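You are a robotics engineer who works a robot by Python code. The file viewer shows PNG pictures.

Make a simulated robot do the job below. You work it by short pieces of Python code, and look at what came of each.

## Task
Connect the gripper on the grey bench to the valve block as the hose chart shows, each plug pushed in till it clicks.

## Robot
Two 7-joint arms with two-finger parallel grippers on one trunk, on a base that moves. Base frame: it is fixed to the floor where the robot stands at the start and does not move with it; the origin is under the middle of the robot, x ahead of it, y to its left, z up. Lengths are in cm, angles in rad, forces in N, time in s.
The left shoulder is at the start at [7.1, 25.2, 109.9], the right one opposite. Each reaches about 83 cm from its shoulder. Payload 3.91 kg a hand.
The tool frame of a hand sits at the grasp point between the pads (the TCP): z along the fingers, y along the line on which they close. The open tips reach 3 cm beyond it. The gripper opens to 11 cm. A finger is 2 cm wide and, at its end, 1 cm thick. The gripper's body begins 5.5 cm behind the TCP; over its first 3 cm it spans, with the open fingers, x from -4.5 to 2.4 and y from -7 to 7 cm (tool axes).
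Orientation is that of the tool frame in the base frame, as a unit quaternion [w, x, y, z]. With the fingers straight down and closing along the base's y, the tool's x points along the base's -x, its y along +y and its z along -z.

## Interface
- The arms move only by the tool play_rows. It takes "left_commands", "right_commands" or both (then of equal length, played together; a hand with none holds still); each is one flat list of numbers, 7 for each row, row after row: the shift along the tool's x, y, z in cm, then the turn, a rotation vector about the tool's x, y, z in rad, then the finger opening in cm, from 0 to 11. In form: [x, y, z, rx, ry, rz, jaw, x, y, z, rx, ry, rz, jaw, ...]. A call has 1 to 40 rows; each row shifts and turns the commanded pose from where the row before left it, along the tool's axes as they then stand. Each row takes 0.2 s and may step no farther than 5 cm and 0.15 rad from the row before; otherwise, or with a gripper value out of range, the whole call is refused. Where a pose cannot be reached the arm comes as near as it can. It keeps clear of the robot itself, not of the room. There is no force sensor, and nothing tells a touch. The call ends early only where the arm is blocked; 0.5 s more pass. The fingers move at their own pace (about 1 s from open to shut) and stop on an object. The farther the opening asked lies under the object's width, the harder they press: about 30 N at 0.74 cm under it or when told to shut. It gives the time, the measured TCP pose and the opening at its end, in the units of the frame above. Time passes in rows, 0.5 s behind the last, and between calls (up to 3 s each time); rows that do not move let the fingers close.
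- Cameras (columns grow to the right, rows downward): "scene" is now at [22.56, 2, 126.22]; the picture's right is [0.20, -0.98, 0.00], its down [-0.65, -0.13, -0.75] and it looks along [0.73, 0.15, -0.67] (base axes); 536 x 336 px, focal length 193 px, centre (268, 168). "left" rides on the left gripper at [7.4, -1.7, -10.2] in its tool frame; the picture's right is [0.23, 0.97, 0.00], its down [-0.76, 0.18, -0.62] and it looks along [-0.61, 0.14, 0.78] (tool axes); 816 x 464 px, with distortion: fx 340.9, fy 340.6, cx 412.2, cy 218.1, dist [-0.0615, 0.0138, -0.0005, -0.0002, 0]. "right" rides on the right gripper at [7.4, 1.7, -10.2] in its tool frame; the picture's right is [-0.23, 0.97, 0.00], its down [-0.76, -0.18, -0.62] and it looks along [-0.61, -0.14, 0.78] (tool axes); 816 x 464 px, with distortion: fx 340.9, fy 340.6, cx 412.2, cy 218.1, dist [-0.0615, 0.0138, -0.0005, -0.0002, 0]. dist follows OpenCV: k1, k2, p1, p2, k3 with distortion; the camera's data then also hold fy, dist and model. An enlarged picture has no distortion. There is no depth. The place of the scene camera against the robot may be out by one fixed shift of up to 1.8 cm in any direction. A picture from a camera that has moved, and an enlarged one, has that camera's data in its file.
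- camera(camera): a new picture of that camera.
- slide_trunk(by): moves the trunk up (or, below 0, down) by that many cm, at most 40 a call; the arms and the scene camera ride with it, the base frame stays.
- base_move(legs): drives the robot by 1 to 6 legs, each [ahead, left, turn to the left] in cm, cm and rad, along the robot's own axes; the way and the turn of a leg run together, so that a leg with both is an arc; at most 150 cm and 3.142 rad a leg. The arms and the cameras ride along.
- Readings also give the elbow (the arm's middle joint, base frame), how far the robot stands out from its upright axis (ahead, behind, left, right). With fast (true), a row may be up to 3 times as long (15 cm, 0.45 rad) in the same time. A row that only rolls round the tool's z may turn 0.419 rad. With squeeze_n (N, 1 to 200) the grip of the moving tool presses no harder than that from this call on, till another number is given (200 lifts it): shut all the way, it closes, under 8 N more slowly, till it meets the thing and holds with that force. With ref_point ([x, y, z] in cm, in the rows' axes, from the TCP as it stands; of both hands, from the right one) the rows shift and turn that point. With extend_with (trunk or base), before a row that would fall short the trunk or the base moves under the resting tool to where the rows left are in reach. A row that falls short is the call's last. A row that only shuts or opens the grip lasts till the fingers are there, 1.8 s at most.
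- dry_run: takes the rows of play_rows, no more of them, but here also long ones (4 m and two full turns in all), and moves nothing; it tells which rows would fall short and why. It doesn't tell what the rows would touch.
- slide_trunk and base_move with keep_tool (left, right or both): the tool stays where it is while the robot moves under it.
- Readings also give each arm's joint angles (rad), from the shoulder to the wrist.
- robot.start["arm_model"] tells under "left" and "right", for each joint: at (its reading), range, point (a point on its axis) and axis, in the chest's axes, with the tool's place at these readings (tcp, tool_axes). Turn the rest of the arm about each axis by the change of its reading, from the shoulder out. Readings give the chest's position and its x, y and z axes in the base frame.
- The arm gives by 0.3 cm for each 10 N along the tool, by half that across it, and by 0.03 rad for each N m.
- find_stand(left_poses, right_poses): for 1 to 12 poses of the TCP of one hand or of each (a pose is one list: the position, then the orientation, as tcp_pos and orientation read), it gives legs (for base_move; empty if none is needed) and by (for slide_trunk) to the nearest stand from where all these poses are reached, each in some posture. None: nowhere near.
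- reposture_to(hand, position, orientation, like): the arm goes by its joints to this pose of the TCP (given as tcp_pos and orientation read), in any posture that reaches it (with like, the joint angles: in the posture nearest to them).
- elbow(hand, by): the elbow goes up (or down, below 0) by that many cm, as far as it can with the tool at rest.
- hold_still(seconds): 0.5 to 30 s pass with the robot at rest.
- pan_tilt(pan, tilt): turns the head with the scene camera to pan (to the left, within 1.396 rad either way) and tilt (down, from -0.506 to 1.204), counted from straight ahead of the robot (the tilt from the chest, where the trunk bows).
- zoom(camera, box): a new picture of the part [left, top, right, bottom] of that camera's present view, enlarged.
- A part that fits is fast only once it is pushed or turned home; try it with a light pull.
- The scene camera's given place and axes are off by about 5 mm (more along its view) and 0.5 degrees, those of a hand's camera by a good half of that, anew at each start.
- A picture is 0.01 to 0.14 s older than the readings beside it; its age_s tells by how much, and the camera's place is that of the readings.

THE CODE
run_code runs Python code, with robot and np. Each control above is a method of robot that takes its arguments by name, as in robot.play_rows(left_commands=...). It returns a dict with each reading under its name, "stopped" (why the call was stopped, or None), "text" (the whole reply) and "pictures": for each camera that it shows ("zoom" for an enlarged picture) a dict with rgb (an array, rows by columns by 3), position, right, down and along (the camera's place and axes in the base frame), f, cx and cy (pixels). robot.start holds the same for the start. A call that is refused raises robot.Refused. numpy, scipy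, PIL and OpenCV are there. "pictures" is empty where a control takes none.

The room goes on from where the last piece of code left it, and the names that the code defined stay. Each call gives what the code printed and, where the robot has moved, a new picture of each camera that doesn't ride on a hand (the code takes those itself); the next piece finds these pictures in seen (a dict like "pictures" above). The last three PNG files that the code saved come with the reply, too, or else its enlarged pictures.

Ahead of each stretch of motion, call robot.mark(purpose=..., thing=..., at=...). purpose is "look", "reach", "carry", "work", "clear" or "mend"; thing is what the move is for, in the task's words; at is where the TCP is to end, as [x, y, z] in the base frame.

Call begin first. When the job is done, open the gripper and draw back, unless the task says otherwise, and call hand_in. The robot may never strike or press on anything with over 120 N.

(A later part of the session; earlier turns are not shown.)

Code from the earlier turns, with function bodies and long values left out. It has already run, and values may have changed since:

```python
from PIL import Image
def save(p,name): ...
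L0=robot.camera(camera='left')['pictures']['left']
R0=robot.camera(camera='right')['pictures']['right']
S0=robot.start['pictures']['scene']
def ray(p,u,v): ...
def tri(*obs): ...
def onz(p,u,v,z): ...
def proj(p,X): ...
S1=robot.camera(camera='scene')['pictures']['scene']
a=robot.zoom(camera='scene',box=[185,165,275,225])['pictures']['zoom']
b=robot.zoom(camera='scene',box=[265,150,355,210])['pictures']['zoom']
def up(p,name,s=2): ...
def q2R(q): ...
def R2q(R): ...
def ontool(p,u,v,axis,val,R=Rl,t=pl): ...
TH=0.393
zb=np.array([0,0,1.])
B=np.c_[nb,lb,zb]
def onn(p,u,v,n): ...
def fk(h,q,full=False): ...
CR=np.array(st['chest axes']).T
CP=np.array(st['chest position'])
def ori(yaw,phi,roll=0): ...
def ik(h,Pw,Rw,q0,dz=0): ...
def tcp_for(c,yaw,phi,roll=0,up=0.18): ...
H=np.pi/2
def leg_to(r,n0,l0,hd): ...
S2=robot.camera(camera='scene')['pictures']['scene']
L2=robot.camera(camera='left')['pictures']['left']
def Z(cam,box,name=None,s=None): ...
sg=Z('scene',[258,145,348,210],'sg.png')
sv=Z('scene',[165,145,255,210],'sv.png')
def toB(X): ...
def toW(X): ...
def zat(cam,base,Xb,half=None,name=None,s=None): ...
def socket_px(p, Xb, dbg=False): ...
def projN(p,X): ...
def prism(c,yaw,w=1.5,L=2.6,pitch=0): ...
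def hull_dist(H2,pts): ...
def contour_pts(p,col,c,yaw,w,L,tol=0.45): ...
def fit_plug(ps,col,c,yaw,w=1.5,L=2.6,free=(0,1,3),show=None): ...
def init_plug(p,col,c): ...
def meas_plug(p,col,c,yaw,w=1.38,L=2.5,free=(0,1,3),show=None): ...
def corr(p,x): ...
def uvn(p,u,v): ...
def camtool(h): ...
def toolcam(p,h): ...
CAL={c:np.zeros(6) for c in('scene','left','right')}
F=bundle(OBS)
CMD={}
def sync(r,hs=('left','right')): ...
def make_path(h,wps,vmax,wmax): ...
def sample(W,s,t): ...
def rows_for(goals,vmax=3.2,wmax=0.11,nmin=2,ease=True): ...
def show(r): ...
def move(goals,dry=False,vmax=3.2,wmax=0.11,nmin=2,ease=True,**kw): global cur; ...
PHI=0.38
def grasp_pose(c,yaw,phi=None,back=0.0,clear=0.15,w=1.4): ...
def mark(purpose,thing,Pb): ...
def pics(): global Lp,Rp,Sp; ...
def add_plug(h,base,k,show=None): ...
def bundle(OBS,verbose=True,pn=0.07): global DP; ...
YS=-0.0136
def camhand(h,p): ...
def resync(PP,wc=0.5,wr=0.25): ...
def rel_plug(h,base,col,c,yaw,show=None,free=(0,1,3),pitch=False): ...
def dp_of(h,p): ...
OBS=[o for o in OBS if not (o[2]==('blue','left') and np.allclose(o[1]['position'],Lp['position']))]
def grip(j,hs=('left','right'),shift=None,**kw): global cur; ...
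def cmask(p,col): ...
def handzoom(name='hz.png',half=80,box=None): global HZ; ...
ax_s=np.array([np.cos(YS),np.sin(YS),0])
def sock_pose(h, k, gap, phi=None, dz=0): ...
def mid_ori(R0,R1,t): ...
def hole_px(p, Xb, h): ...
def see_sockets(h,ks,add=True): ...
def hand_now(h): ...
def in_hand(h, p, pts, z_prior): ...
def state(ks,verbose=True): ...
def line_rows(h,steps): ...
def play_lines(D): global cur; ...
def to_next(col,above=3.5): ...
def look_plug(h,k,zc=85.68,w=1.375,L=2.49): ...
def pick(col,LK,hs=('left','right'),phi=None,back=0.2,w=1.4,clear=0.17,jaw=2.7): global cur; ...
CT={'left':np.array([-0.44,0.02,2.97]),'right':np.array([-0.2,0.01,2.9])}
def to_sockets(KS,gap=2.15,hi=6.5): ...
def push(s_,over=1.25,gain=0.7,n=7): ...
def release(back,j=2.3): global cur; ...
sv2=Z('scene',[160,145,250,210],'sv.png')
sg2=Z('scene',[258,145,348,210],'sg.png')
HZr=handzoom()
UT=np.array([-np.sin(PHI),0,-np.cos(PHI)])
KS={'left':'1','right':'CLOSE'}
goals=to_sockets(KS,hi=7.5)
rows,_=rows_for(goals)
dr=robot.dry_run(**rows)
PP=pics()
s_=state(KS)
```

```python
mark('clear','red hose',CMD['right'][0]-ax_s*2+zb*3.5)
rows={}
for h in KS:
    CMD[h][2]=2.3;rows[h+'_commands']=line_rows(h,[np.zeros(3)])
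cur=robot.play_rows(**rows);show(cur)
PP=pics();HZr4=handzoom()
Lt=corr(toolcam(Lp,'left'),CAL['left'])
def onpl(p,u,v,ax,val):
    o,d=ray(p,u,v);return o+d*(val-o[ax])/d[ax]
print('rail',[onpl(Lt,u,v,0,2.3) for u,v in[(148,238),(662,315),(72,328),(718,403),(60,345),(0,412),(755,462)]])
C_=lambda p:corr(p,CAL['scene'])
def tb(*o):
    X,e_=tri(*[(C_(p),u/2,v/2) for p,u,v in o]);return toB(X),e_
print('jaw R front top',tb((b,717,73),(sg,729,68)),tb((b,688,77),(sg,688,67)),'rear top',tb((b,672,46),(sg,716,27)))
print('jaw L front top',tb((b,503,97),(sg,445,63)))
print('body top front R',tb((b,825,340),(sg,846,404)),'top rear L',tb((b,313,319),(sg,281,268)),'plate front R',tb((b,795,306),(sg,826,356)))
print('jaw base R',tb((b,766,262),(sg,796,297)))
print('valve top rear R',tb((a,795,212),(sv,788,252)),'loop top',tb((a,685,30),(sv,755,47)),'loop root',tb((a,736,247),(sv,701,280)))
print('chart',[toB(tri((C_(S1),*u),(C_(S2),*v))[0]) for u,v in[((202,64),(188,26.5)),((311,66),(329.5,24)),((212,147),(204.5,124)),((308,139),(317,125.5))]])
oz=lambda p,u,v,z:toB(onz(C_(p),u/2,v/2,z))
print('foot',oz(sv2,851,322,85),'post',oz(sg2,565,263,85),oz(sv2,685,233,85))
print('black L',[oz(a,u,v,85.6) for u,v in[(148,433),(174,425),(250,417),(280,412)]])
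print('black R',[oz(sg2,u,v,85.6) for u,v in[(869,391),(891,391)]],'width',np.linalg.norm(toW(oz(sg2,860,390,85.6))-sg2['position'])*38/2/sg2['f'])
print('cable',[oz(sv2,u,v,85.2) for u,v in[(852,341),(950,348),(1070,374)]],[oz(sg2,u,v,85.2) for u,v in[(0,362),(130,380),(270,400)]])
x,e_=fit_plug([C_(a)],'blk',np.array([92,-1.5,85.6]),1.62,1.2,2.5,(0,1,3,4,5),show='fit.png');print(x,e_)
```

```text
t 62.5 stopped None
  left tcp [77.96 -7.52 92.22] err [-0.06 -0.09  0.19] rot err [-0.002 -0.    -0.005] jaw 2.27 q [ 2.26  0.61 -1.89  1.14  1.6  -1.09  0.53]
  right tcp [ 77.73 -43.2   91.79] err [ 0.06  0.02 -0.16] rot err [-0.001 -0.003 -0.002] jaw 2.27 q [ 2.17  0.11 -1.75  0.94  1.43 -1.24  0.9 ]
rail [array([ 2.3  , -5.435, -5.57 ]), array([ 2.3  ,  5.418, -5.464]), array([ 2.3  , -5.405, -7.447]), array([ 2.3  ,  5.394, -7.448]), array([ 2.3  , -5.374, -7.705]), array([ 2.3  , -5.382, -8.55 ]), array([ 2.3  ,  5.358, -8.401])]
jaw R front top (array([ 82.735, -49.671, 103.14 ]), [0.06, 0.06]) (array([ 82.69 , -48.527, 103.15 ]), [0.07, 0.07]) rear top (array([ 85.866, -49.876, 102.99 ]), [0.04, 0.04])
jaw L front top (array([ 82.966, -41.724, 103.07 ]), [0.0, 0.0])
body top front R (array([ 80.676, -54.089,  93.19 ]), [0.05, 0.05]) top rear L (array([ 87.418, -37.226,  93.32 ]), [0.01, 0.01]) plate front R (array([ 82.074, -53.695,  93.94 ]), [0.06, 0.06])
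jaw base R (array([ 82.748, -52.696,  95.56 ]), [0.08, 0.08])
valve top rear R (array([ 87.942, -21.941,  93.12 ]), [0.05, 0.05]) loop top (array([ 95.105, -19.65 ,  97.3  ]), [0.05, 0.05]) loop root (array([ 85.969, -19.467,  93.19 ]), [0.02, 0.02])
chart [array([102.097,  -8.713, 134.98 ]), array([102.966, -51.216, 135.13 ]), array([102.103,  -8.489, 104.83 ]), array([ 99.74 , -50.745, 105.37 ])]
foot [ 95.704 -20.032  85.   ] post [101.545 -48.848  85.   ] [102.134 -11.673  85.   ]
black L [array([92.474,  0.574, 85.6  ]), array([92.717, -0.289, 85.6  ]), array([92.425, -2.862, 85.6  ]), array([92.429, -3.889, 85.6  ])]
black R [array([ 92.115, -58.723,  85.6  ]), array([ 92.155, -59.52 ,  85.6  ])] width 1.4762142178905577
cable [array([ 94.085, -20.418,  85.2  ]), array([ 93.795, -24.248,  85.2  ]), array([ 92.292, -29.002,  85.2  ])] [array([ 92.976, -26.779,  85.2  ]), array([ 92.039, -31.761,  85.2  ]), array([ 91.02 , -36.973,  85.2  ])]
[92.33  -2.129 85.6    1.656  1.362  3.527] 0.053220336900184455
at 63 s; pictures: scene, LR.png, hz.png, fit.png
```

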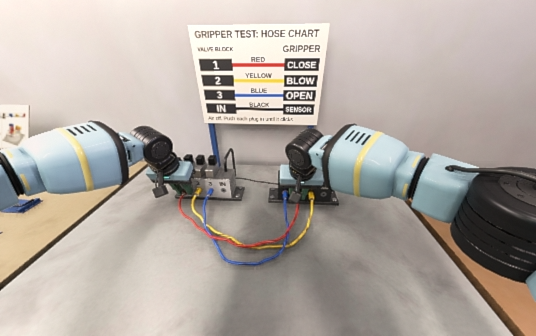

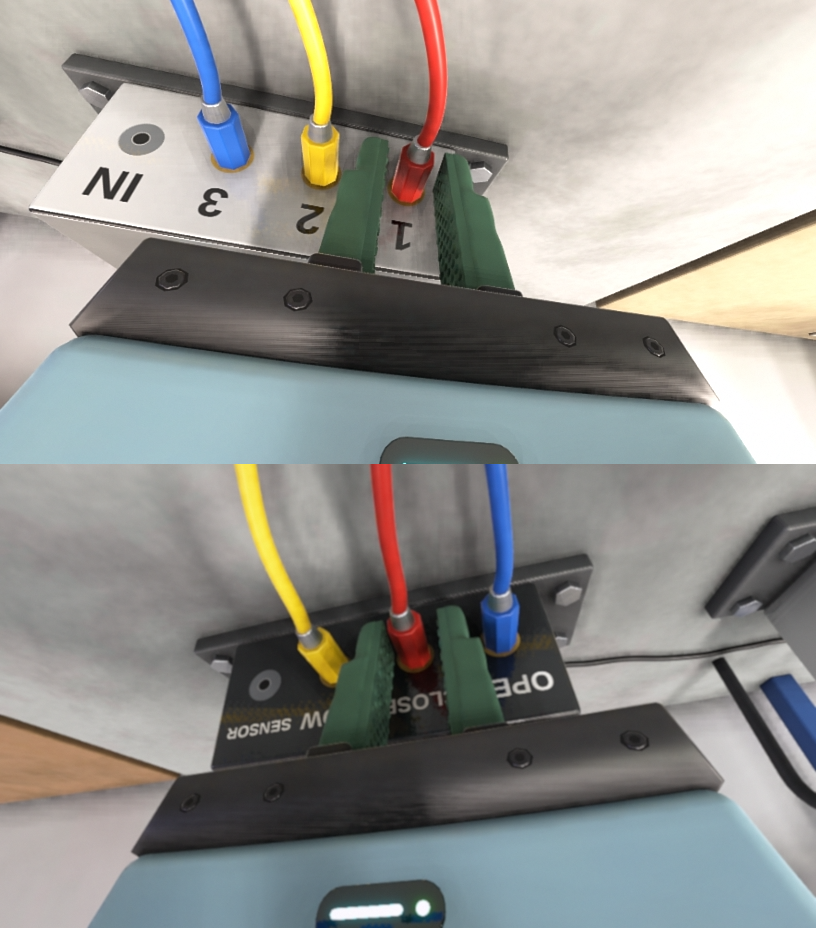

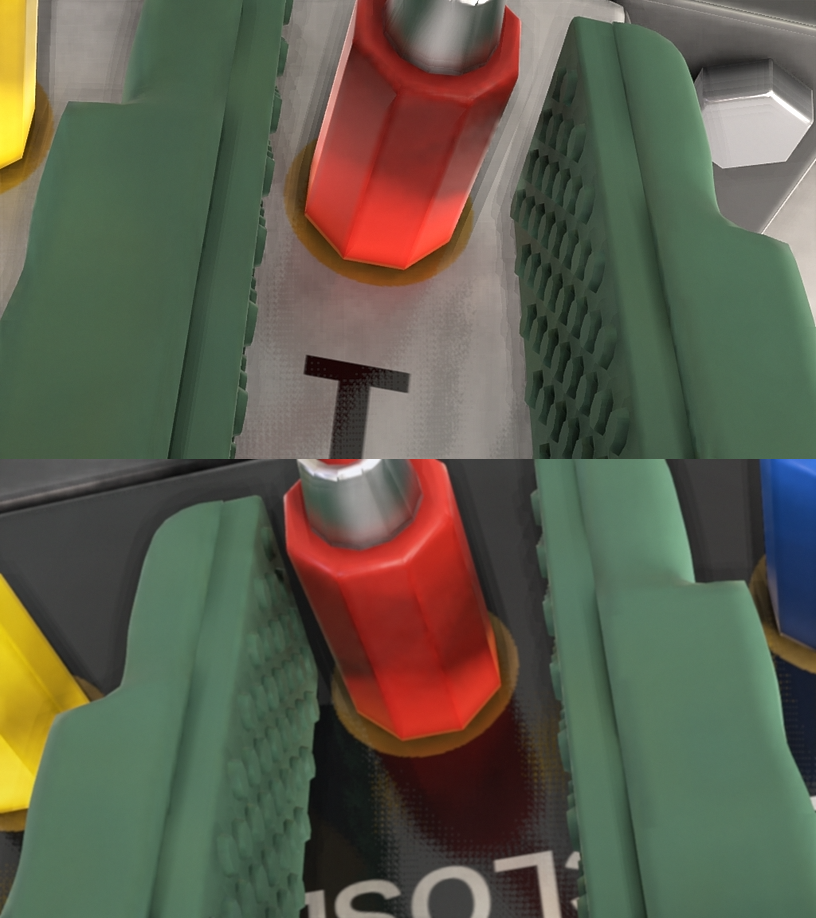

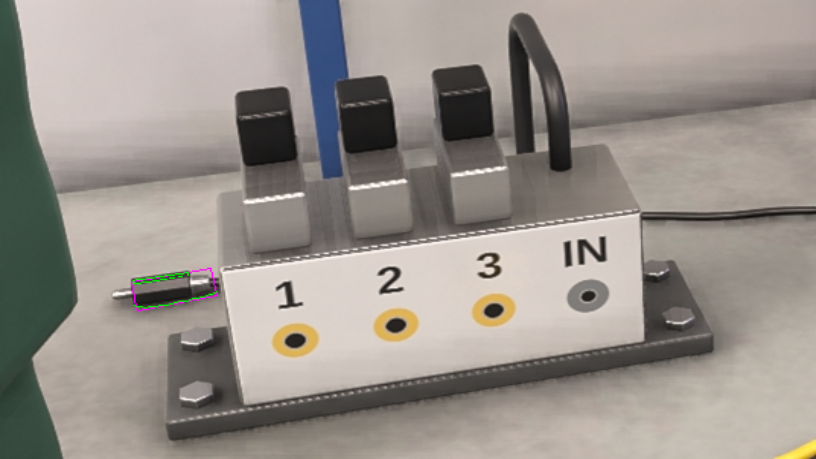

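```python
def box_d(p,lo,hi): return np.linalg.norm(np.maximum(np.maximum(np.array(lo)-p,p-np.array(hi)),0),axis=-1)
OB={'jawR':((82.1,-49.8,93),(85.5,-47.8,103.6)),'jawL':((82.2,-43.2,93),(85.6,-41.2,103.6)),'jawbase':((82.1,-52.8,93),(85.6,-38.2,97.2)),'gbody':((79.9,-54.1,85),(87.0,-36.9,93.8)),'gplate':((81.4,-53.6,85),(86.2,-37.4,94.4)),
    'vbody':((80.3,-22.1,85),(87.5,-4.9,93.8)),'valves':((81,-16.8,93),(87.2,-6.2,96.2)),'sol':((83,-16.6,93),(86,-6.3,99.3)),'loop':((85,-20.5,85),(96.2,-19,99.5)),
    'chart':((100.5,-51.2,104.8),(103,-8.4,135.5)),'postR':((101,-49.8,85),(103,-47.8,106)),'postL':((101.5,-12.7,85),(103,-10.7,106)),'wall':((106,-200,0),(110,200,300))}
def grid(lo,hi,st_=0.6):
    g=np.stack(np.meshgrid(*[np.linspace(a_,b_,max(2,int((b_-a_)/st_)+1)) for a_,b_ in zip(lo,hi)]),-1).reshape(-1,3);return g
def hand_pts(h,j):
    s=1 if h=='left' else -1
    return {'body':grid((-2.4,-5.45,-10.5),(2.4,5.45,-5.5)),'box':grid((-4.5,-3,-10.5),(-2.4,3,-5.5)),'cam':grid((6.3,-s*1.7-1.8,-13.2),(10.2,-s*1.7+1.8,-9)),
            'fing':np.r_[grid((-1,j/2,-5.5),(1,j/2+1.5,0)),grid((-1,-j/2-1.5,-5.5),(1,-j/2,0)),grid((-1,j/2,0),(1,j/2+1,3)),grid((-1,-j/2-1,0),(1,-j/2,3))]}
def clearance(h,P,R,j,elbow=None):
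    out=[]
    for n_,pts in hand_pts(h,j).items():
        W=P+pts@R.T
        out+=[(box_d(W,*b_).min(),n_,k) for k,b_ in OB.items()]
    w=P-19*R[:,2]
    ax_=P+np.outer(np.linspace(-17,-13.5,4),R[:,2]);out+=[(box_d(ax_,*b_).min()-3.8,'neck',k) for k,b_ in OB.items()]
    out+=[(box_d(w,*b_)-5.4,'wrist',k) for k,b_ in OB.items()]
    if elbow is not None:
        u=(elbow-w)/np.linalg.norm(elbow-w);fa=w+np.outer(np.linspace(8,26,19),u)
        out+=[(box_d(fa,*b_).min()-5.3,'forearm',k) for k,b_ in OB.items()]
    return [(round(float(x),1),n_,k) for x,n_,k in sorted(out)[:3]]
PB=0.28
def key_poses(PB=PB):
    K=[]
    K.append(('right','pick',*grasp_pose((93.1,-57.45,85.7),-H,PB,back=0.2),4.2))
    K.append(('right','pulled',*grasp_pose((91,-83,88),-H,PB,back=0.2),1.3))
    K.append(('right','lifted',*grasp_pose((88,-81,112),-H,PB,back=0.2),1.3))
    K.append(('right','sensor',*grasp_pose(F['SENSOR']-ax_s*1.25,YS,PB,back=0.2),2.3))
    K.append(('left','pick',*grasp_pose((92.5,-27,85.7),H,PB,back=0.2),3.4))
    K.append(('left','lifted',*grasp_pose((88,-27,112),H,PB,back=0.2),1.3))
    K.append(('left','in',*grasp_pose(F['IN']-ax_s*1.25,YS,PB,back=0.2),2.3))
    return K
for (n0,l0,dz) in [(25,-45,0),(25,-45,8),(28,-45,8),(28,-45,15),(28,-50,10)]:
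    print('stand',n0,l0,dz)
    for h,nme,P,R_,j in key_poses():
        q0=np.array([2.1,0.4,-1.8,1.1,1.4,-1.6,2.2])
        q,e_,mg=ik(h,P-[n0,l0,0],R_,q0,dz);el=CR@fk(h,q,True)[2][3]+CP+[n0,l0,dz]
        print('  ',h,nme,q.round(2),round(e_,2),round(mg,2),el.round(0),clearance(h,P,R_,j,el))
K=key_poses()
print(robot.find_stand(left_poses=[list(toW(P))+R2q(B@R_) for h,_,P,R_,j in K if h=='left'],right_poses=[list(toW(P))+R2q(B@R_) for h,_,P,R_,j in K if h=='right'])['text'])
print(cur['text'])
```

```text
stand 25 -45 0
   right pick [ 2.05 -0.12 -1.65  0.38  1.37 -1.64  2.07] 0.02 0.28 [ 65. -63. 108.] [(0.4, 'forearm', 'jawR'), (0.6, 'body', 'gbody'), (1.4, 'body', 'gplate')]
   right pulled [ 2.16  0.57 -1.77  0.98  1.45 -1.58  1.98] 0.0 0.43 [ 62. -86. 111.] [(9.5, 'body', 'wall'), (9.6, 'wrist', 'wall'), (11.2, 'neck', 'wall')]
   right lifted [ 2.63  0.46 -1.96  0.87  1.75 -1.88  1.86] 0.0 0.13 [ 59. -83. 125.] [(12.5, 'body', 'wall'), (12.6, 'wrist', 'wall'), (14.2, 'neck', 'wall')]
   right sensor [ 2.2   0.41 -1.69  1.8   1.37 -1.43  1.42] 0.0 0.58 [ 64. -81. 113.] [(0.4, 'fing', 'gbody'), (1.6, 'box', 'jawR'), (1.9, 'fing', 'gplate')]
   left pick [ 2.1   0.12 -1.77  0.72  1.5  -1.61  2.17] 0.0 0.4 [ 65. -19. 110.] [(2.6, 'wrist', 'chart'), (3.9, 'box', 'vbody'), (4.2, 'neck', 'chart')]
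   left lifted [ 2.61  0.11 -1.96  0.73  1.91 -1.9   2.09] 0.01 0.11 [ 62. -19. 126.] [(7.0, 'body', 'chart'), (7.1, 'wrist', 'chart'), (8.7, 'neck', 'chart')]
   left in [ 2.11  0.94 -1.58  1.96  1.34 -1.42  1.02] 0.0 0.56 [ 54.   5. 110.] [(0.4, 'fing', 'vbody'), (2.0, 'fing', 'valves'), (2.1, 'box', 'sol')]
stand 25 -45 8
   right pick [ 1.9  -0.2  -1.47  0.21  1.14 -1.52  2.01] 0.56 0.17 [ 64. -61. 112.] [(0.5, 'forearm', 'jawR'), (0.6, 'body', 'gbody'), (1.4, 'body', 'gplate')]
   right pulled [ 1.98  0.55 -1.67  0.92  1.33 -1.5   1.98] 0.0 0.51 [ 62. -85. 114.] [(9.5, 'body', 'wall'), (9.6, 'wrist', 'wall'), (11.2, 'neck', 'wall')]
   right lifted [ 2.52  0.57 -1.91  1.08  1.67 -1.77  1.99] 0.0 0.23 [ 59. -86. 129.] [(12.5, 'body', 'wall'), (12.6, 'wrist', 'wall'), (14.2, 'neck', 'wall')]
   right sensor [ 2.01  0.4  -1.7   1.77  1.18 -1.39  1.44] 0.0 0.62 [ 64. -81. 115.] [(0.4, 'fing', 'gbody'), (1.6, 'box', 'jawR'), (1.9, 'fing', 'gplate')]
   left pick [ 1.92  0.07 -1.64  0.59  1.3  -1.53  2.13] 0.0 0.47 [ 65. -21. 112.] [(2.6, 'wrist', 'chart'), (3.9, 'box', 'vbody'), (4.2, 'neck', 'chart')]
   left lifted [ 2.51  0.21 -1.93  0.97  1.84 -1.78  2.24] 0.0 0.23 [ 63. -16. 131.] [(7.0, 'body', 'chart'), (7.1, 'wrist', 'chart'), (8.7, 'neck', 'chart')]
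   left in [ 1.89  0.92 -1.55  1.93  1.17 -1.34  1.03] 0.0 0.59 [ 54.   5. 113.] [(0.4, 'fing', 'vbody'), (2.0, 'fing', 'valves'), (2.1, 'box', 'sol')]
stand 28 -45 8
   right pick [ 1.94  0.03 -1.69  0.71  1.35 -1.56  2.28] 0.0 0.43 [ 68. -68. 113.] [(0.6, 'body', 'gbody'), (1.4, 'body', 'gplate'), (2.0, 'wrist', 'chart')]
   right pulled [ 2.    0.66 -1.7   1.15  1.33 -1.51  2.09] 0.0 0.5 [ 63. -88. 115.] [(9.5, 'body', 'wall'), (9.6, 'wrist', 'wall'), (11.2, 'neck', 'wall')]
   right lifted [ 2.56  0.66 -1.91  1.27  1.68 -1.79  2.09] 0.0 0.22 [ 61. -88. 130.] [(12.5, 'body', 'wall'), (12.6, 'wrist', 'wall'), (14.2, 'neck', 'wall')]
   right sensor [ 2.02  0.42 -1.73  1.88  1.17 -1.4   1.53] 0.0 0.61 [ 67. -81. 115.] [(0.4, 'fing', 'gbody'), (1.6, 'box', 'jawR'), (1.9, 'fing', 'gplate')]
   left pick [ 1.96  0.21 -1.73  0.91  1.37 -1.54  2.31] 0.0 0.47 [ 68. -16. 113.] [(2.6, 'wrist', 'chart'), (3.9, 'box', 'vbody'), (4.2, 'neck', 'chart')]
   left lifted [ 2.56  0.29 -1.92  1.18  1.86 -1.76  2.36] 0.0 0.24 [ 65. -13. 132.] [(7.0, 'body', 'chart'), (7.1, 'wrist', 'chart'), (8.7, 'neck', 'chart')]
   left in [ 1.88  0.98 -1.55  2.04  1.14 -1.35  1.1 ] 0.0 0.47 [ 56.   6. 114.] [(0.4, 'fing', 'vbody'), (2.0, 'fing', 'valves'), (2.1, 'box', 'sol')]
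stand 28 -45 15
   right pick [ 1.77 -0.09 -1.51  0.44  1.11 -1.47  2.16] 0.01 0.31 [ 66. -64. 115.] [(0.6, 'body', 'gbody'), (1.4, 'body', 'gplate'), (1.7, 'forearm', 'jawR')]
   right pulled [ 1.82  0.61 -1.59  1.04  1.21 -1.43  2.07] 0.0 0.57 [ 63. -87. 117.] [(9.5, 'body', 'wall'), (9.6, 'wrist', 'wall'), (11.2, 'neck', 'wall')]
   right lifted [ 2.42  0.71 -1.87  1.35  1.6  -1.7   2.16] 0.0 0.3 [ 61. -90. 133.] [(12.5, 'body', 'wall'), (12.6, 'wrist', 'wall'), (14.2, 'neck', 'wall')]
   right sensor [ 1.83  0.41 -1.7   1.81  0.99 -1.38  1.5 ] 0.0 0.63 [ 66. -81. 116.] [(0.4, 'fing', 'gbody'), (1.6, 'box', 'jawR'), (1.9, 'fing', 'gplate')]
   left pick [ 1.79  0.14 -1.59  0.75  1.18 -1.48  2.24] 0.0 0.53 [ 67. -18. 115.] [(2.6, 'wrist', 'chart'), (3.9, 'box', 'vbody'), (4.2, 'neck', 'chart')]
   left lifted [ 2.44  0.33 -1.91  1.27  1.77 -1.68  2.43] 0.0 0.33 [ 66. -12. 135.] [(7.0, 'body', 'chart'), (7.1, 'wrist', 'chart'), (8.7, 'neck', 'chart')]
   left in [ 1.66  0.94 -1.49  1.97  0.98 -1.28  1.08] 0.0 0.55 [ 55.   5. 116.] [(0.4, 'fing', 'vbody'), (2.0, 'fing', 'valves'), (2.1, 'box', 'sol')]
stand 28 -50 10
   right pick [ 1.86 -0.23 -1.53  0.31  1.17 -1.53  2.15] 0.05 0.17 [ 66. -65. 113.] [(0.6, 'body', 'gbody'), (1.4, 'forearm', 'jawR'), (1.4, 'body', 'gplate')]
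   right pulled [ 1.97  0.57 -1.71  1.15  1.32 -1.5   2.19] 0.0 0.51 [ 64. -91. 116.] [(9.5, 'body', 'wall'), (9.6, 'wrist', 'wall'), (11.2, 'neck', 'wall')]
   right lifted [ 2.53  0.59 -1.91  1.31  1.71 -1.75  2.21] 0.0 0.25 [ 62. -91. 131.] [(12.5, 'body', 'wall'), (12.6, 'wrist', 'wall'), (14.2, 'neck', 'wall')]
   right sensor [ 1.98  0.27 -1.73  1.76  1.14 -1.4   1.57] 0.0 0.61 [ 68. -81. 116.] [(0.4, 'fing', 'gbody'), (1.6, 'box', 'jawR'), (1.9, 'fing', 'gplate')]
   left pick [ 1.92  0.31 -1.69  0.96  1.31 -1.51  2.26] 0.0 0.5 [ 67. -17. 114.] [(2.6, 'wrist', 'chart'), (3.9, 'box', 'vbody'), (4.2, 'neck', 'chart')]
   left lifted [ 2.53  0.42 -1.92  1.27  1.79 -1.74  2.33] 0.0 0.27 [ 64. -14. 132.] [(7.0, 'body', 'chart'), (7.1, 'wrist', 'chart'), (8.7, 'neck', 'chart')]
   left in [ 1.76  1.09 -1.47  2.01  1.12 -1.3   0.96] 0.0 0.5 [ 52.   3. 114.] [(0.4, 'fing', 'vbody'), (2.0, 'fing', 'valves'), (2.1, 'box', 'sol')]
legs: [[30.0, 0.0, 0.0]]
by: 10.0
time_s: 62.5
left_tcp_pos: [74.9, 22.91, 92.22]
left_orientation: [0.186, -0.183, 0.965, 0.034]
left_grip_width: 2.27
left_joint angles: [2.258, 0.611, -1.888, 1.141, 1.599, -1.089, 0.529]
left_elbow: [37.42, 20.05, 113.5]
right_tcp_pos: [88.35, -10.14, 91.79]
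right_orientation: [0.187, -0.184, 0.964, 0.035]
right_grip_width: 2.27
right_joint angles: [2.171, 0.106, -1.749, 0.935, 1.433, -1.236, 0.902]
right_elbow: [68.42, -40.0, 111.6]
left joints allow a turn about the tool's z of: [3.491, -2.443]
right joints allow a turn about the tool's z of: [2.094, -3.84]
trunk travel left (down, up): [-36.3, 15.1]
robot x, y, heading: [20.97, -32.07, 0.4]
stands out: [73.2, 30.3, 49.4, 33.2]
chest position: [26.05, -30.15, 110.76]
chest axes: [[0.7979, 0.3373, -0.4996], [-0.3894, 0.9211, -0.0001], [0.4602, 0.1946, 0.8662]]
head pan, tilt: [0.056, 0.538]
at 63 s; pictures: scene
```

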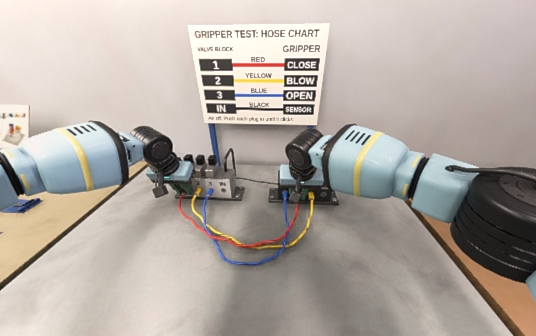

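```python
goals={}
for h,P,yaw in(('left',np.array([58,-18.,108]),H),('right',np.array([59,-54.,109]),-H)):
    R_=ori(yaw,PB);P0,R0_,j=CMD[h];P1=P0+zb*3.5-ax_s*1.8
    goals[h]=[(P1,R0_,j),(P1+(P-P1)*[0.55,0.5,0.5],mid_ori(R0_,R_,0.5),3.0),(P,R_,4.2 if h=='right' else 3.4)]
rows,_=rows_for(goals);dr=robot.dry_run(**rows);print(dr['text'])
if 'every row is in reach' in dr['text']:
    mark('clear','red hose',goals['right'][-1][0])
    move(goals)
    robot.mark(purpose='look',thing='room between the robot and the grey bench')
    r=robot.pan_tilt(pan=0.0,tilt=1.2);print(r['text'])
    PP=pics();up(Sp,'S.png');print(Sp['position'],Sp['along'])
```

```text
every row is in reach
t 66.6 stopped None
  left tcp [ 57.71 -18.01 108.09] err [-0.29 -0.01  0.09] rot err [ 0.003 -0.004 -0.001] jaw 3.36 q [ 2.7   0.52 -1.92  1.65  1.94 -1.75  2.57]
  right tcp [ 58.98 -54.25 109.02] err [-0.02 -0.25  0.02] rot err [ 0.002 -0.002  0.001] jaw 4.19 q [ 2.6   0.45 -1.77  1.56  1.88 -1.86  2.63]
time_s: 68.0
left_tcp_pos: [60.23, 5.48, 108.07]
left_orientation: [-0.08, 0.823, -0.55, -0.116]
left_grip_width: 3.36
left_joint angles: [2.698, 0.517, -1.925, 1.646, 1.936, -1.751, 2.573]
left_elbow: [35.52, 16.31, 126.35]
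right_tcp_pos: [75.25, -27.53, 109.04]
right_orientation: [0.116, 0.55, 0.824, -0.076]
right_grip_width: 4.19
right_joint angles: [2.595, 0.447, -1.768, 1.553, 1.883, -1.855, 2.625]
right_elbow: [67.51, -52.97, 124.58]
trunk travel left (down, up): [-36.3, 15.1]
robot x, y, heading: [20.97, -32.07, 0.4]
stands out: [57.4, 30.3, 46.7, 44.1]
chest position: [25.91, -30.25, 111.14]
chest axes: [[0.7998, 0.3378, -0.4962], [-0.389, 0.9212, 0.0], [0.4571, 0.193, 0.8682]]
head pan, tilt: [0.0, 1.199]
[ 38.61 -24.88 122.46] [ 0.335  0.141 -0.931]
at 68 s; pictures: scene, LR.png, S.png
```

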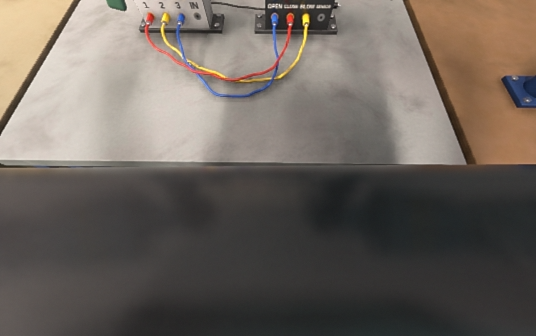

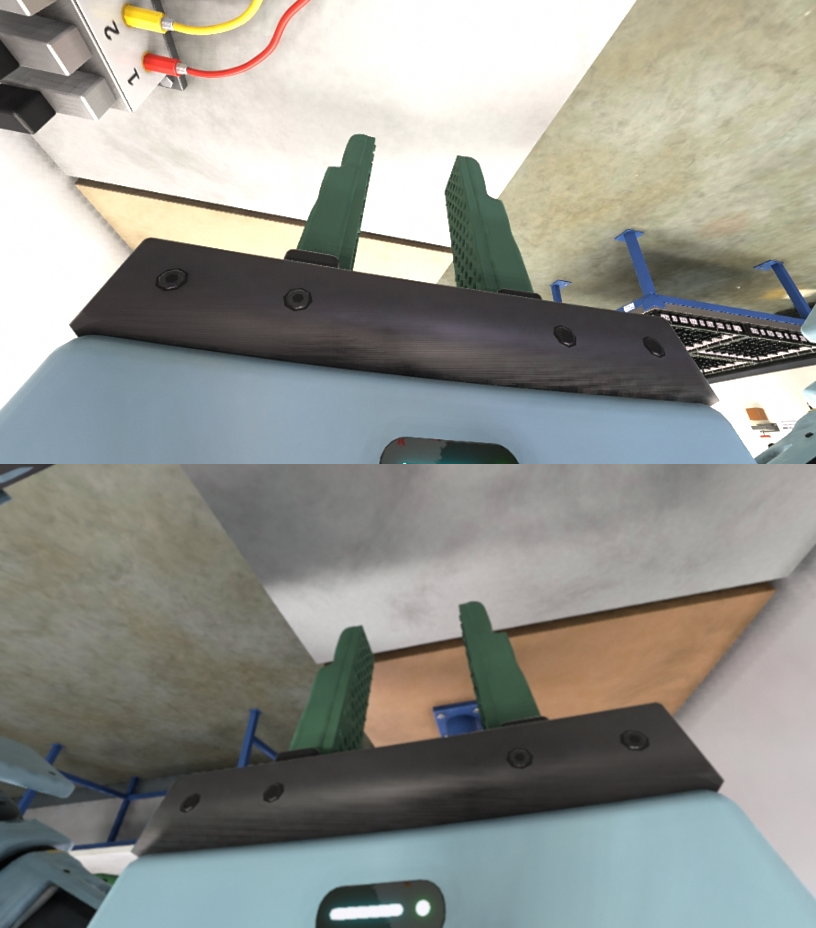

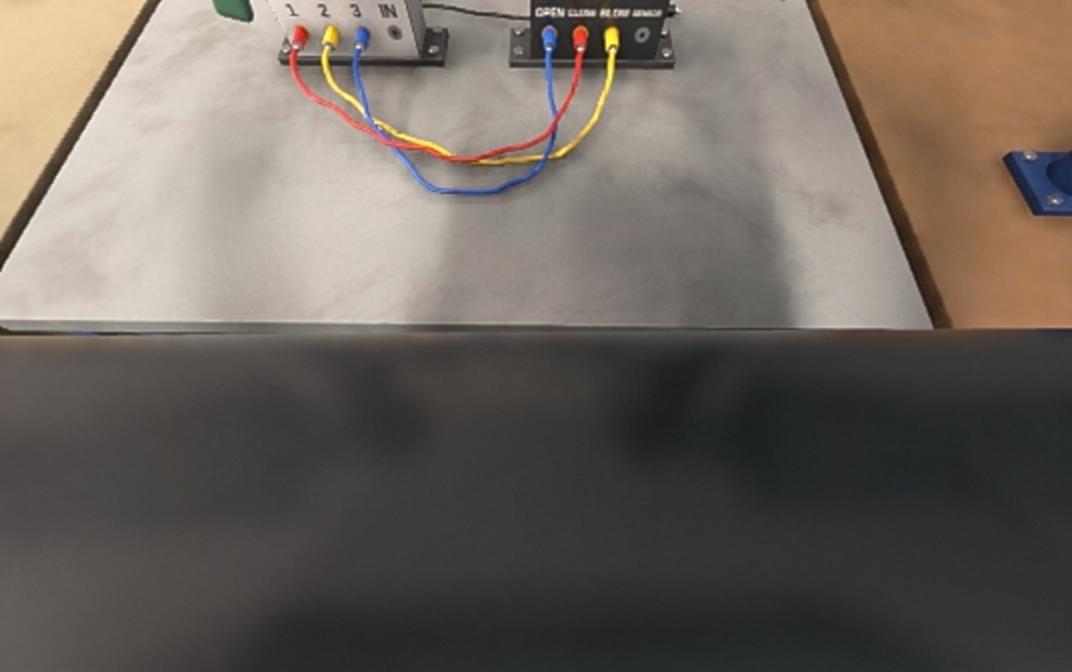

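```python
def crop(p,box,s,name):
    im=Image.fromarray(np.asarray(p['rgb']).astype(np.uint8)).crop(box);im=im.resize((im.width*s,im.height*s),Image.LANCZOS);im.save(name)
crop(L0,(0,0,620,150),2,'c1.png');crop(R0,(150,60,450,260),3,'c2.png');crop(S0,(90,190,536,336),3,'c3.png')
for n_,p,cm,pts in [('L0',L0,'left',[(213,55),(190,59),(467,8),(498,4)]),('R0',R0,'right',[(363,90),(344,102)]),('S0',S0,'scene',[(376,288),(385,273),(212,328),(197,333)]),('L2',L2,'left',[(519,36),(547,43)])]:
    print(n_,[toB(onz(corr(p,CAL[cm]),u,v,0.5)).round(0) for u,v in pts])
```

```text
L0 [array([ 46., -75.,   0.]), array([ 46., -85.,   0.]), array([47., 17.,  0.]), array([47., 27.,  0.])]
R0 [array([ 46., -74.,   0.]), array([ 45., -83.,   0.])]
S0 [array([ 46., -74.,   0.]), array([ 52., -84.,   0.]), array([46., 18.,  0.]), array([46., 25.,  0.])]
L2 [array([47., 17.,  0.]), array([46., 28.,  0.])]
at 68 s; pictures: c1.png, c2.png, c3.png
```

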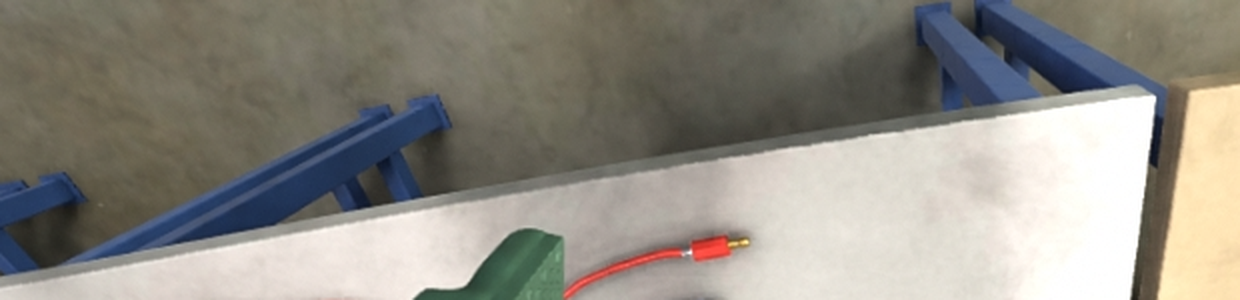

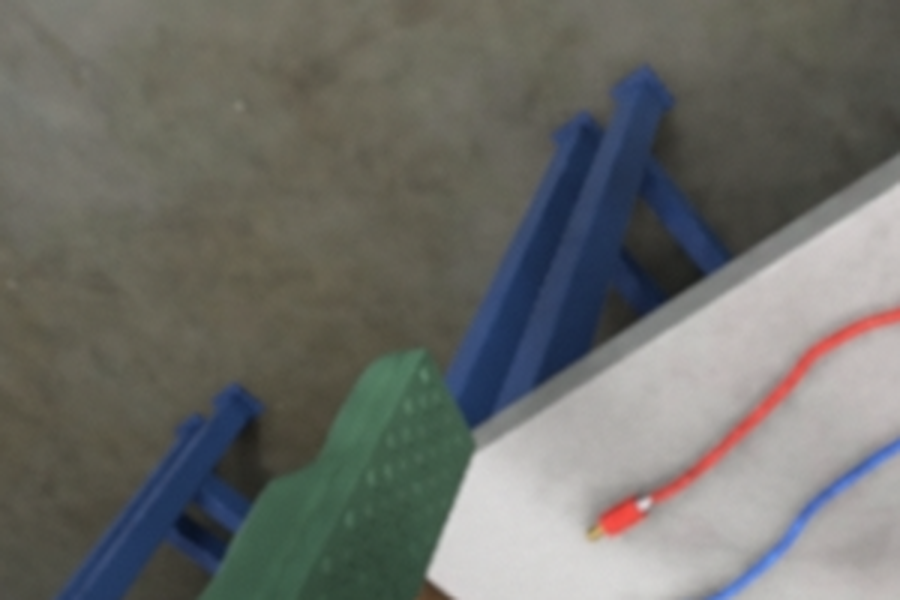

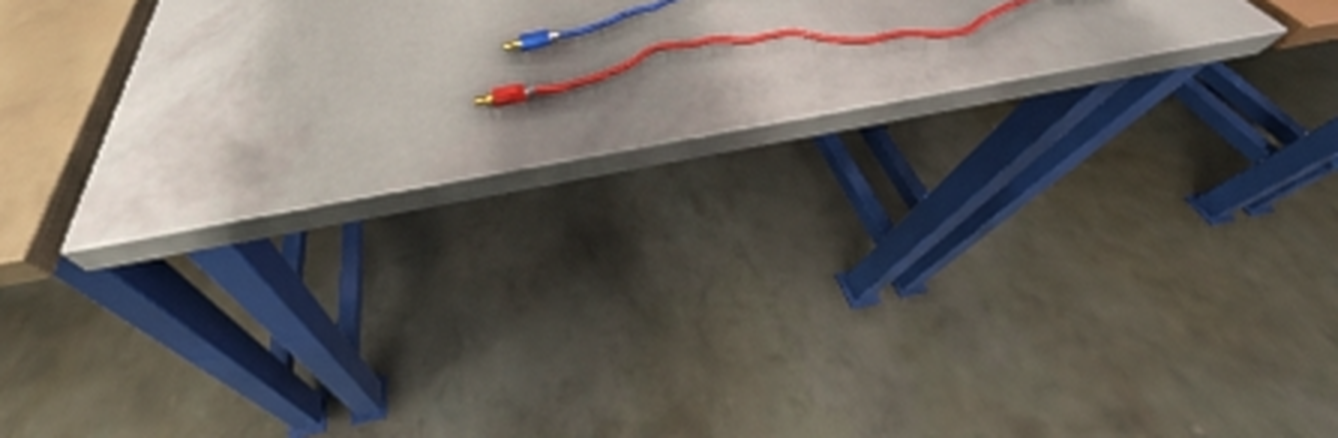

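```python
import re,ast
x0,y0,h0=cur['robot x, y, heading']
for n_ in (95,100,105,110,115,120,130,150):
    P=np.array([n_,-57,100.]);R_=ori(-H,0.28);P2=np.array([n_,-15,100.]);R2_=ori(H,0.28)
    r=robot.find_stand(right_poses=[list(toW(P))+R2q(B@R_)],left_poses=[list(toW(P2))+R2q(B@R2_)]);print(n_,r['text'].replace('\n',' '))
for (n0,l0,dz) in [(27,-34,0),(29,-34,0),(29,-34,8),(31,-34,8)]:
    print('stand',n0,l0,dz)
    for h,nme,P,R_,j in key_poses():
        q0=np.array([2.1,0.4,-1.8,1.1,1.4,-1.6,2.2])
        q,e_,mg=ik(h,P-[n0,l0,0],R_,q0,dz);el=CR@fk(h,q,True)[2][3]+CP+[n0,l0,dz]
        print('  ',h,nme,q.round(2),round(e_,2),round(mg,2),el.round(0),[c for c in clearance(h,P,R_,j,el)] if nme=='pick' else '')
```

```text
95 legs: [[30.0, 0.0, 0.0]] by: 10.0
100 legs: [[30.0, 0.0, 0.0]] by: 10.0
105 legs: None by: None
110 legs: None by: None
115 legs: None by: None
120 legs: None by: None
130 legs: None by: None
150 legs: None by: None
stand 27 -34 0
   right pick [ 2.14  0.31 -1.8   0.95  1.51 -1.59  2.21] 0.0 0.42 [ 67. -67. 111.] [(0.6, 'body', 'gbody'), (1.4, 'body', 'gplate'), (1.5, 'forearm', 'jawR')]
   right pulled [ 2.14  0.75 -1.71  0.96  1.38 -1.56  1.78] 0.0 0.45 [ 60. -80. 111.] 
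   right lifted [ 2.64  0.65 -1.93  0.87  1.61 -1.88  1.67] 0.0 0.13 [ 59. -77. 124.] 
   right sensor [ 2.17  0.75 -1.65  2.02  1.34 -1.44  1.3 ] 0.0 0.49 [ 60. -80. 112.] 
   left pick [ 2.07 -0.15 -1.71  0.51  1.46 -1.66  2.23] 0.01 0.25 [ 66. -17. 109.] [(2.6, 'wrist', 'chart'), (3.9, 'box', 'vbody'), (4.2, 'neck', 'chart')]
   left lifted [ 2.58 -0.17 -1.91  0.5   1.92 -1.96  2.16] 0.02 0.04 [ 63. -17. 124.] 
   left in [ 2.18  0.67 -1.66  1.98  1.35 -1.44  1.32] 0.0 0.53 [ 62.   9. 112.] 
stand 29 -34 0
   right pick [ 2.16  0.37 -1.82  1.1   1.52 -1.58  2.29] 0.0 0.43 [ 68. -69. 111.] [(0.6, 'body', 'gbody'), (1.4, 'body', 'gplate'), (2.0, 'wrist', 'chart')]
   right pulled [ 2.15  0.83 -1.72  1.1   1.39 -1.57  1.85] 0.0 0.44 [ 61. -82. 111.] 
   right lifted [ 2.67  0.73 -1.92  1.02  1.62 -1.9   1.74] 0.0 0.11 [ 59. -79. 124.] 
   right sensor [ 2.18  0.77 -1.66  2.1   1.34 -1.45  1.36] 0.0 0.42 [ 62. -80. 112.] 
   left pick [ 2.12 -0.05 -1.79  0.77  1.56 -1.64  2.38] 0.0 0.35 [ 69. -13. 110.] [(2.6, 'wrist', 'chart'), (3.9, 'box', 'vbody'), (4.2, 'neck', 'chart')]
   left lifted [ 2.64 -0.07 -1.92  0.75  2.   -1.92  2.29] 0.01 0.09 [ 65. -14. 126.] 
   left in [ 2.19  0.69 -1.67  2.06  1.34 -1.45  1.38] 0.0 0.46 [ 64.  10. 112.] 
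stand 29 -34 8
   right pick [ 1.97  0.35 -1.73  1.03  1.36 -1.52  2.29] 0.0 0.49 [ 68. -68. 114.] [(0.6, 'body', 'gbody'), (1.4, 'body', 'gplate'), (2.0, 'wrist', 'chart')]
   right pulled [ 1.95  0.81 -1.62  1.05  1.29 -1.47  1.86] 0.0 0.54 [ 61. -81. 114.] 
   right lifted [ 2.54  0.84 -1.87  1.2   1.56 -1.8   1.86] 0.0 0.21 [ 58. -82. 128.] 
   right sensor [ 1.96  0.76 -1.66  2.07  1.13 -1.39  1.37] 0.0 0.45 [ 62. -80. 114.] 
   left pick [ 1.93 -0.09 -1.68  0.65  1.34 -1.58  2.34] 0.0 0.31 [ 68. -15. 112.] [(2.6, 'wrist', 'chart'), (3.9, 'box', 'vbody'), (4.2, 'neck', 'chart')]
   left lifted [ 2.54  0.02 -1.91  0.98  1.94 -1.78  2.44] 0.0 0.22 [ 67. -11. 131.] 
   left in [ 1.98  0.68 -1.68  2.03  1.13 -1.39  1.39] 0.0 0.49 [ 64.  10. 115.] 
stand 31 -34 8
   right pick [ 1.98  0.41 -1.75  1.16  1.36 -1.53  2.37] 0.0 0.48 [ 70. -70. 114.] [(0.6, 'body', 'gbody'), (1.4, 'body', 'gplate'), (2.0, 'wrist', 'chart')]
   right pulled [ 1.96  0.88 -1.63  1.18  1.29 -1.47  1.92] 0.0 0.53 [ 61. -83. 115.] 
   right lifted [ 2.56  0.9  -1.86  1.31  1.56 -1.82  1.91] 0.0 0.19 [ 59. -84. 127.] 
   right sensor [ 1.97  0.78 -1.68  2.14  1.11 -1.41  1.42] 0.0 0.37 [ 64. -81. 114.] 
   left pick [ 1.96 -0.01 -1.74  0.85  1.4  -1.57  2.46] 0.0 0.39 [ 71. -12. 113.] [(2.6, 'wrist', 'chart'), (3.9, 'box', 'vbody'), (4.2, 'neck', 'chart')]
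   left lifted [ 2.57  0.06 -1.91  1.11  1.96 -1.76  2.52] 0.0 0.24 [ 68. -10. 132.] 
   left in [ 1.98  0.7  -1.69  2.1   1.12 -1.41  1.45] 0.0 0.41 [ 65.  10. 115.]
at 68 s; pictures: scene
```

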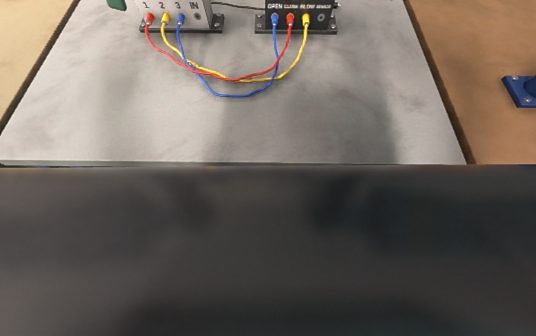

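```python
mark('reach','black sensor lead, right plug',[93,-56.5,88.3])
r=robot.slide_trunk(by=10);print(r['stopped'],r['chest position'],r['chest axes'],r['stands out'])
leg=leg_to(r,30.5,-35.5,TH+YS+0.005);print(leg)
r=robot.base_move(legs=[leg]);print(r['text'])
r=robot.pan_tilt(pan=0.0,tilt=0.85);cur=r;print(r['head pan, tilt'])
sync(cur);PP=pics();resync(PP,0.5,0);up(Sp,'S.png');show(cur)
print(toB([*cur['robot x, y, heading'][:2],0]))
```

```text
None [23.05, -31.55, 121.25] [[0.8722, 0.3683, -0.3217], [-0.389, 0.9212, 0.0], [0.2964, 0.1252, 0.9468]] [57.5, 28.0, 45.6, 42.5]
[23.40874009855786, 2.1745728754257687, -0.015600000000000003]
time_s: 72.3
left_tcp_pos: [81.12, 15.91, 118.02]
left_orientation: [-0.08, 0.82, -0.555, -0.115]
left_grip_width: 3.36
left_joint angles: [2.182, 0.508, -1.513, 1.522, 1.655, -2.011, 2.559]
left_elbow: [57.51, 26.98, 129.2]
right_tcp_pos: [95.4, -17.11, 118.95]
right_orientation: [0.117, 0.555, 0.82, -0.078]
right_grip_width: 4.19
right_joint angles: [2.206, 0.408, -1.531, 1.424, 1.677, -2.011, 2.576]
right_elbow: [86.3, -41.65, 130.0]
trunk travel left (down, up): [-46.2, 5.3]
robot x, y, heading: [41.14, -21.65, 0.388]
stands out: [57.4, 28.0, 45.6, 42.5]
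chest position: [43.27, -20.64, 121.11]
chest axes: [[0.8772, 0.3578, -0.3203], [-0.3777, 0.9259, 0.0], [0.2965, 0.121, 0.9473]]
head pan, tilt: [0.0, 1.199]
[0.0, 0.85]
left cam-cmd [0.21 0.01 0.06] [-0.001  0.     0.001] read-cmd [0. 0. 0.] [0. 0. 0.]
right cam-cmd [0.2  0.07 0.07] [ 0.001  0.    -0.002] read-cmd [0. 0. 0.] [0. 0. 0.]
t 73.5 stopped None
  left tcp [ 80.95 -16.39 117.96] err [-0.11 -0.01 -0.03] rot err [ 0.001 -0.    -0.   ] jaw 3.36 q [ 2.18  0.51 -1.51  1.52  1.66 -2.01  2.56]
  right tcp [ 81.55 -52.45 118.86] err [-0.1  -0.03 -0.04] rot err [-0.    -0.     0.001] jaw 4.19 q [ 2.21  0.41 -1.53  1.42  1.68 -2.01  2.58]
[ 29.726 -35.749   0.   ]
at 74 s; pictures: scene, LR.png, S.png
```

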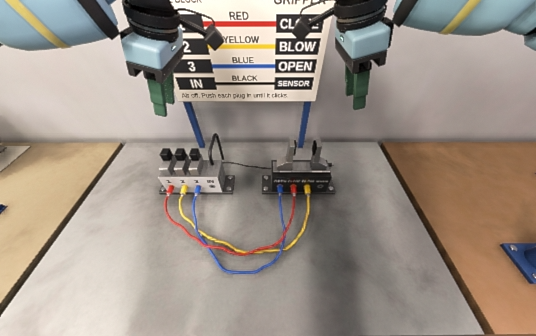

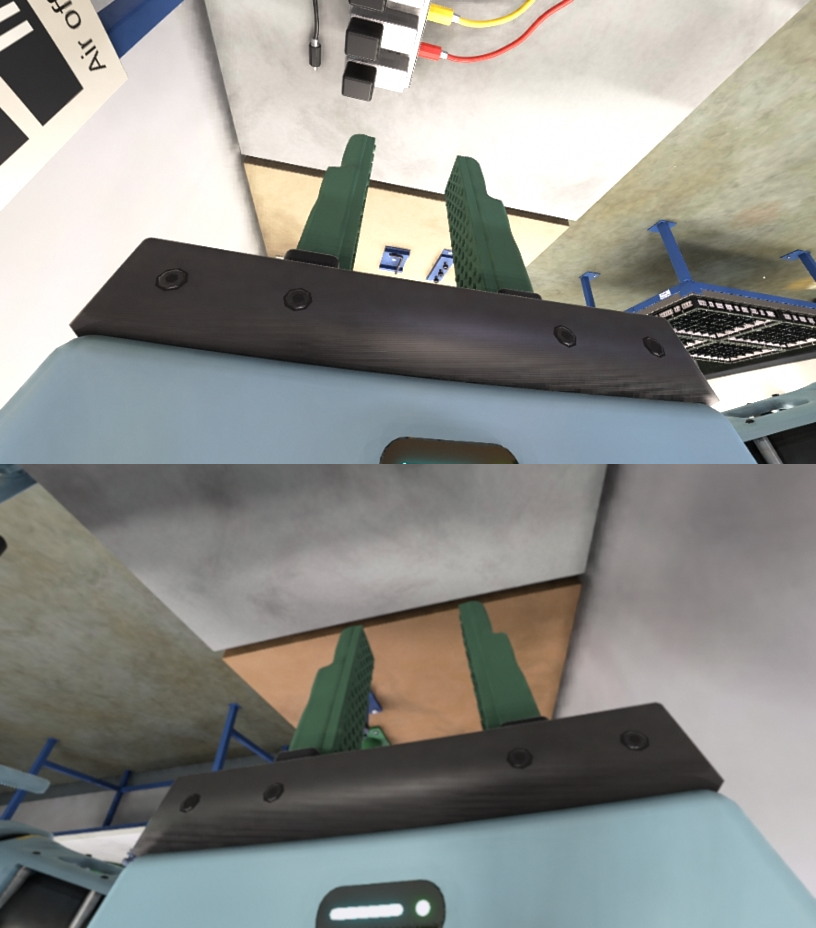

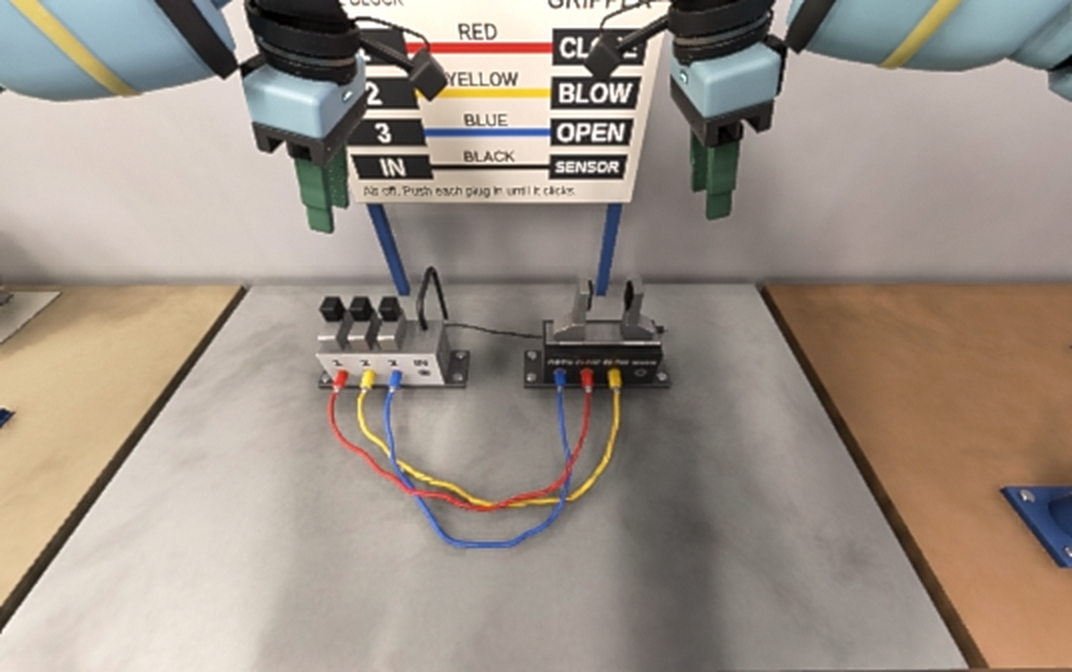

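```python
CRb=B.T@np.array(cur['chest axes']).T;CPb=toB(cur['chest position'])
def ikb(h,P,R_,q0):
    global CR,CP
    CR,CP=CRb,CPb
    q,e_,mg=ik(h,P,R_,q0);return q,e_,mg,CRb@fk(h,q,True)[2][3]+CPb
for h,nme,P,R_,j in key_poses():
    q,e_,mg,el=ikb(h,P,R_,np.array([1.7,0.4,-1.6,1.1,1.3,-1.6,2.2]))
    print('  ',h,nme,q.round(2),round(e_,2),round(mg,2),el.round(0),clearance(h,P,R_,j,el) if nme=='pick' else '')
t1=Z('left',[290,0,490,113],'t1.png')
sg3=Z('scene',[255,133,345,200],'sg.png');sv3=Z('scene',[155,130,245,200],'sv.png')
for p,k in((sg3,'SENSOR'),(sv3,'IN')):
    x=socket_px(p,F[k]);print(k,x,onn(C_(p),*x,F[k][0])-F[k])
```

```text
right pick [ 1.7   0.2  -1.66  0.76  1.29 -1.5   2.17] 0.0 0.51 [ 66. -65. 114.] [(0.6, 'body', 'gbody'), (1.4, 'body', 'gplate'), (1.6, 'forearm', 'jawR')]
   right pulled [ 1.7   0.68 -1.59  0.88  1.27 -1.43  1.81] 0.0 0.58 [ 61. -80. 115.] 
   right lifted [ 2.31  0.76 -1.93  1.13  1.6  -1.72  1.87] 0.0 0.28 [ 58. -82. 130.] 
   right sensor [ 1.72  0.68 -1.66  1.95  1.09 -1.36  1.34] 0.0 0.57 [ 61. -80. 115.] 
   left pick [ 1.66 -0.21 -1.53  0.31  1.17 -1.52  2.14] 0.05 0.19 [ 65. -20. 113.] [(2.6, 'wrist', 'chart'), (3.9, 'box', 'vbody'), (4.2, 'neck', 'chart')]
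   left lifted [ 2.3   0.03 -1.95  0.94  1.91 -1.74  2.38] 0.0 0.27 [ 65. -12. 132.] 
   left in [ 1.71  0.71 -1.65  1.95  1.09 -1.35  1.3 ] 0.0 0.57 [ 61.   9. 115.] 
SENSOR [369.95 267.1 ] [-0.     0.085  0.661]
IN [326.818 270.432] [-0.    -0.284  0.691]
at 74 s; pictures: t1.png, sg.png, sv.png
```

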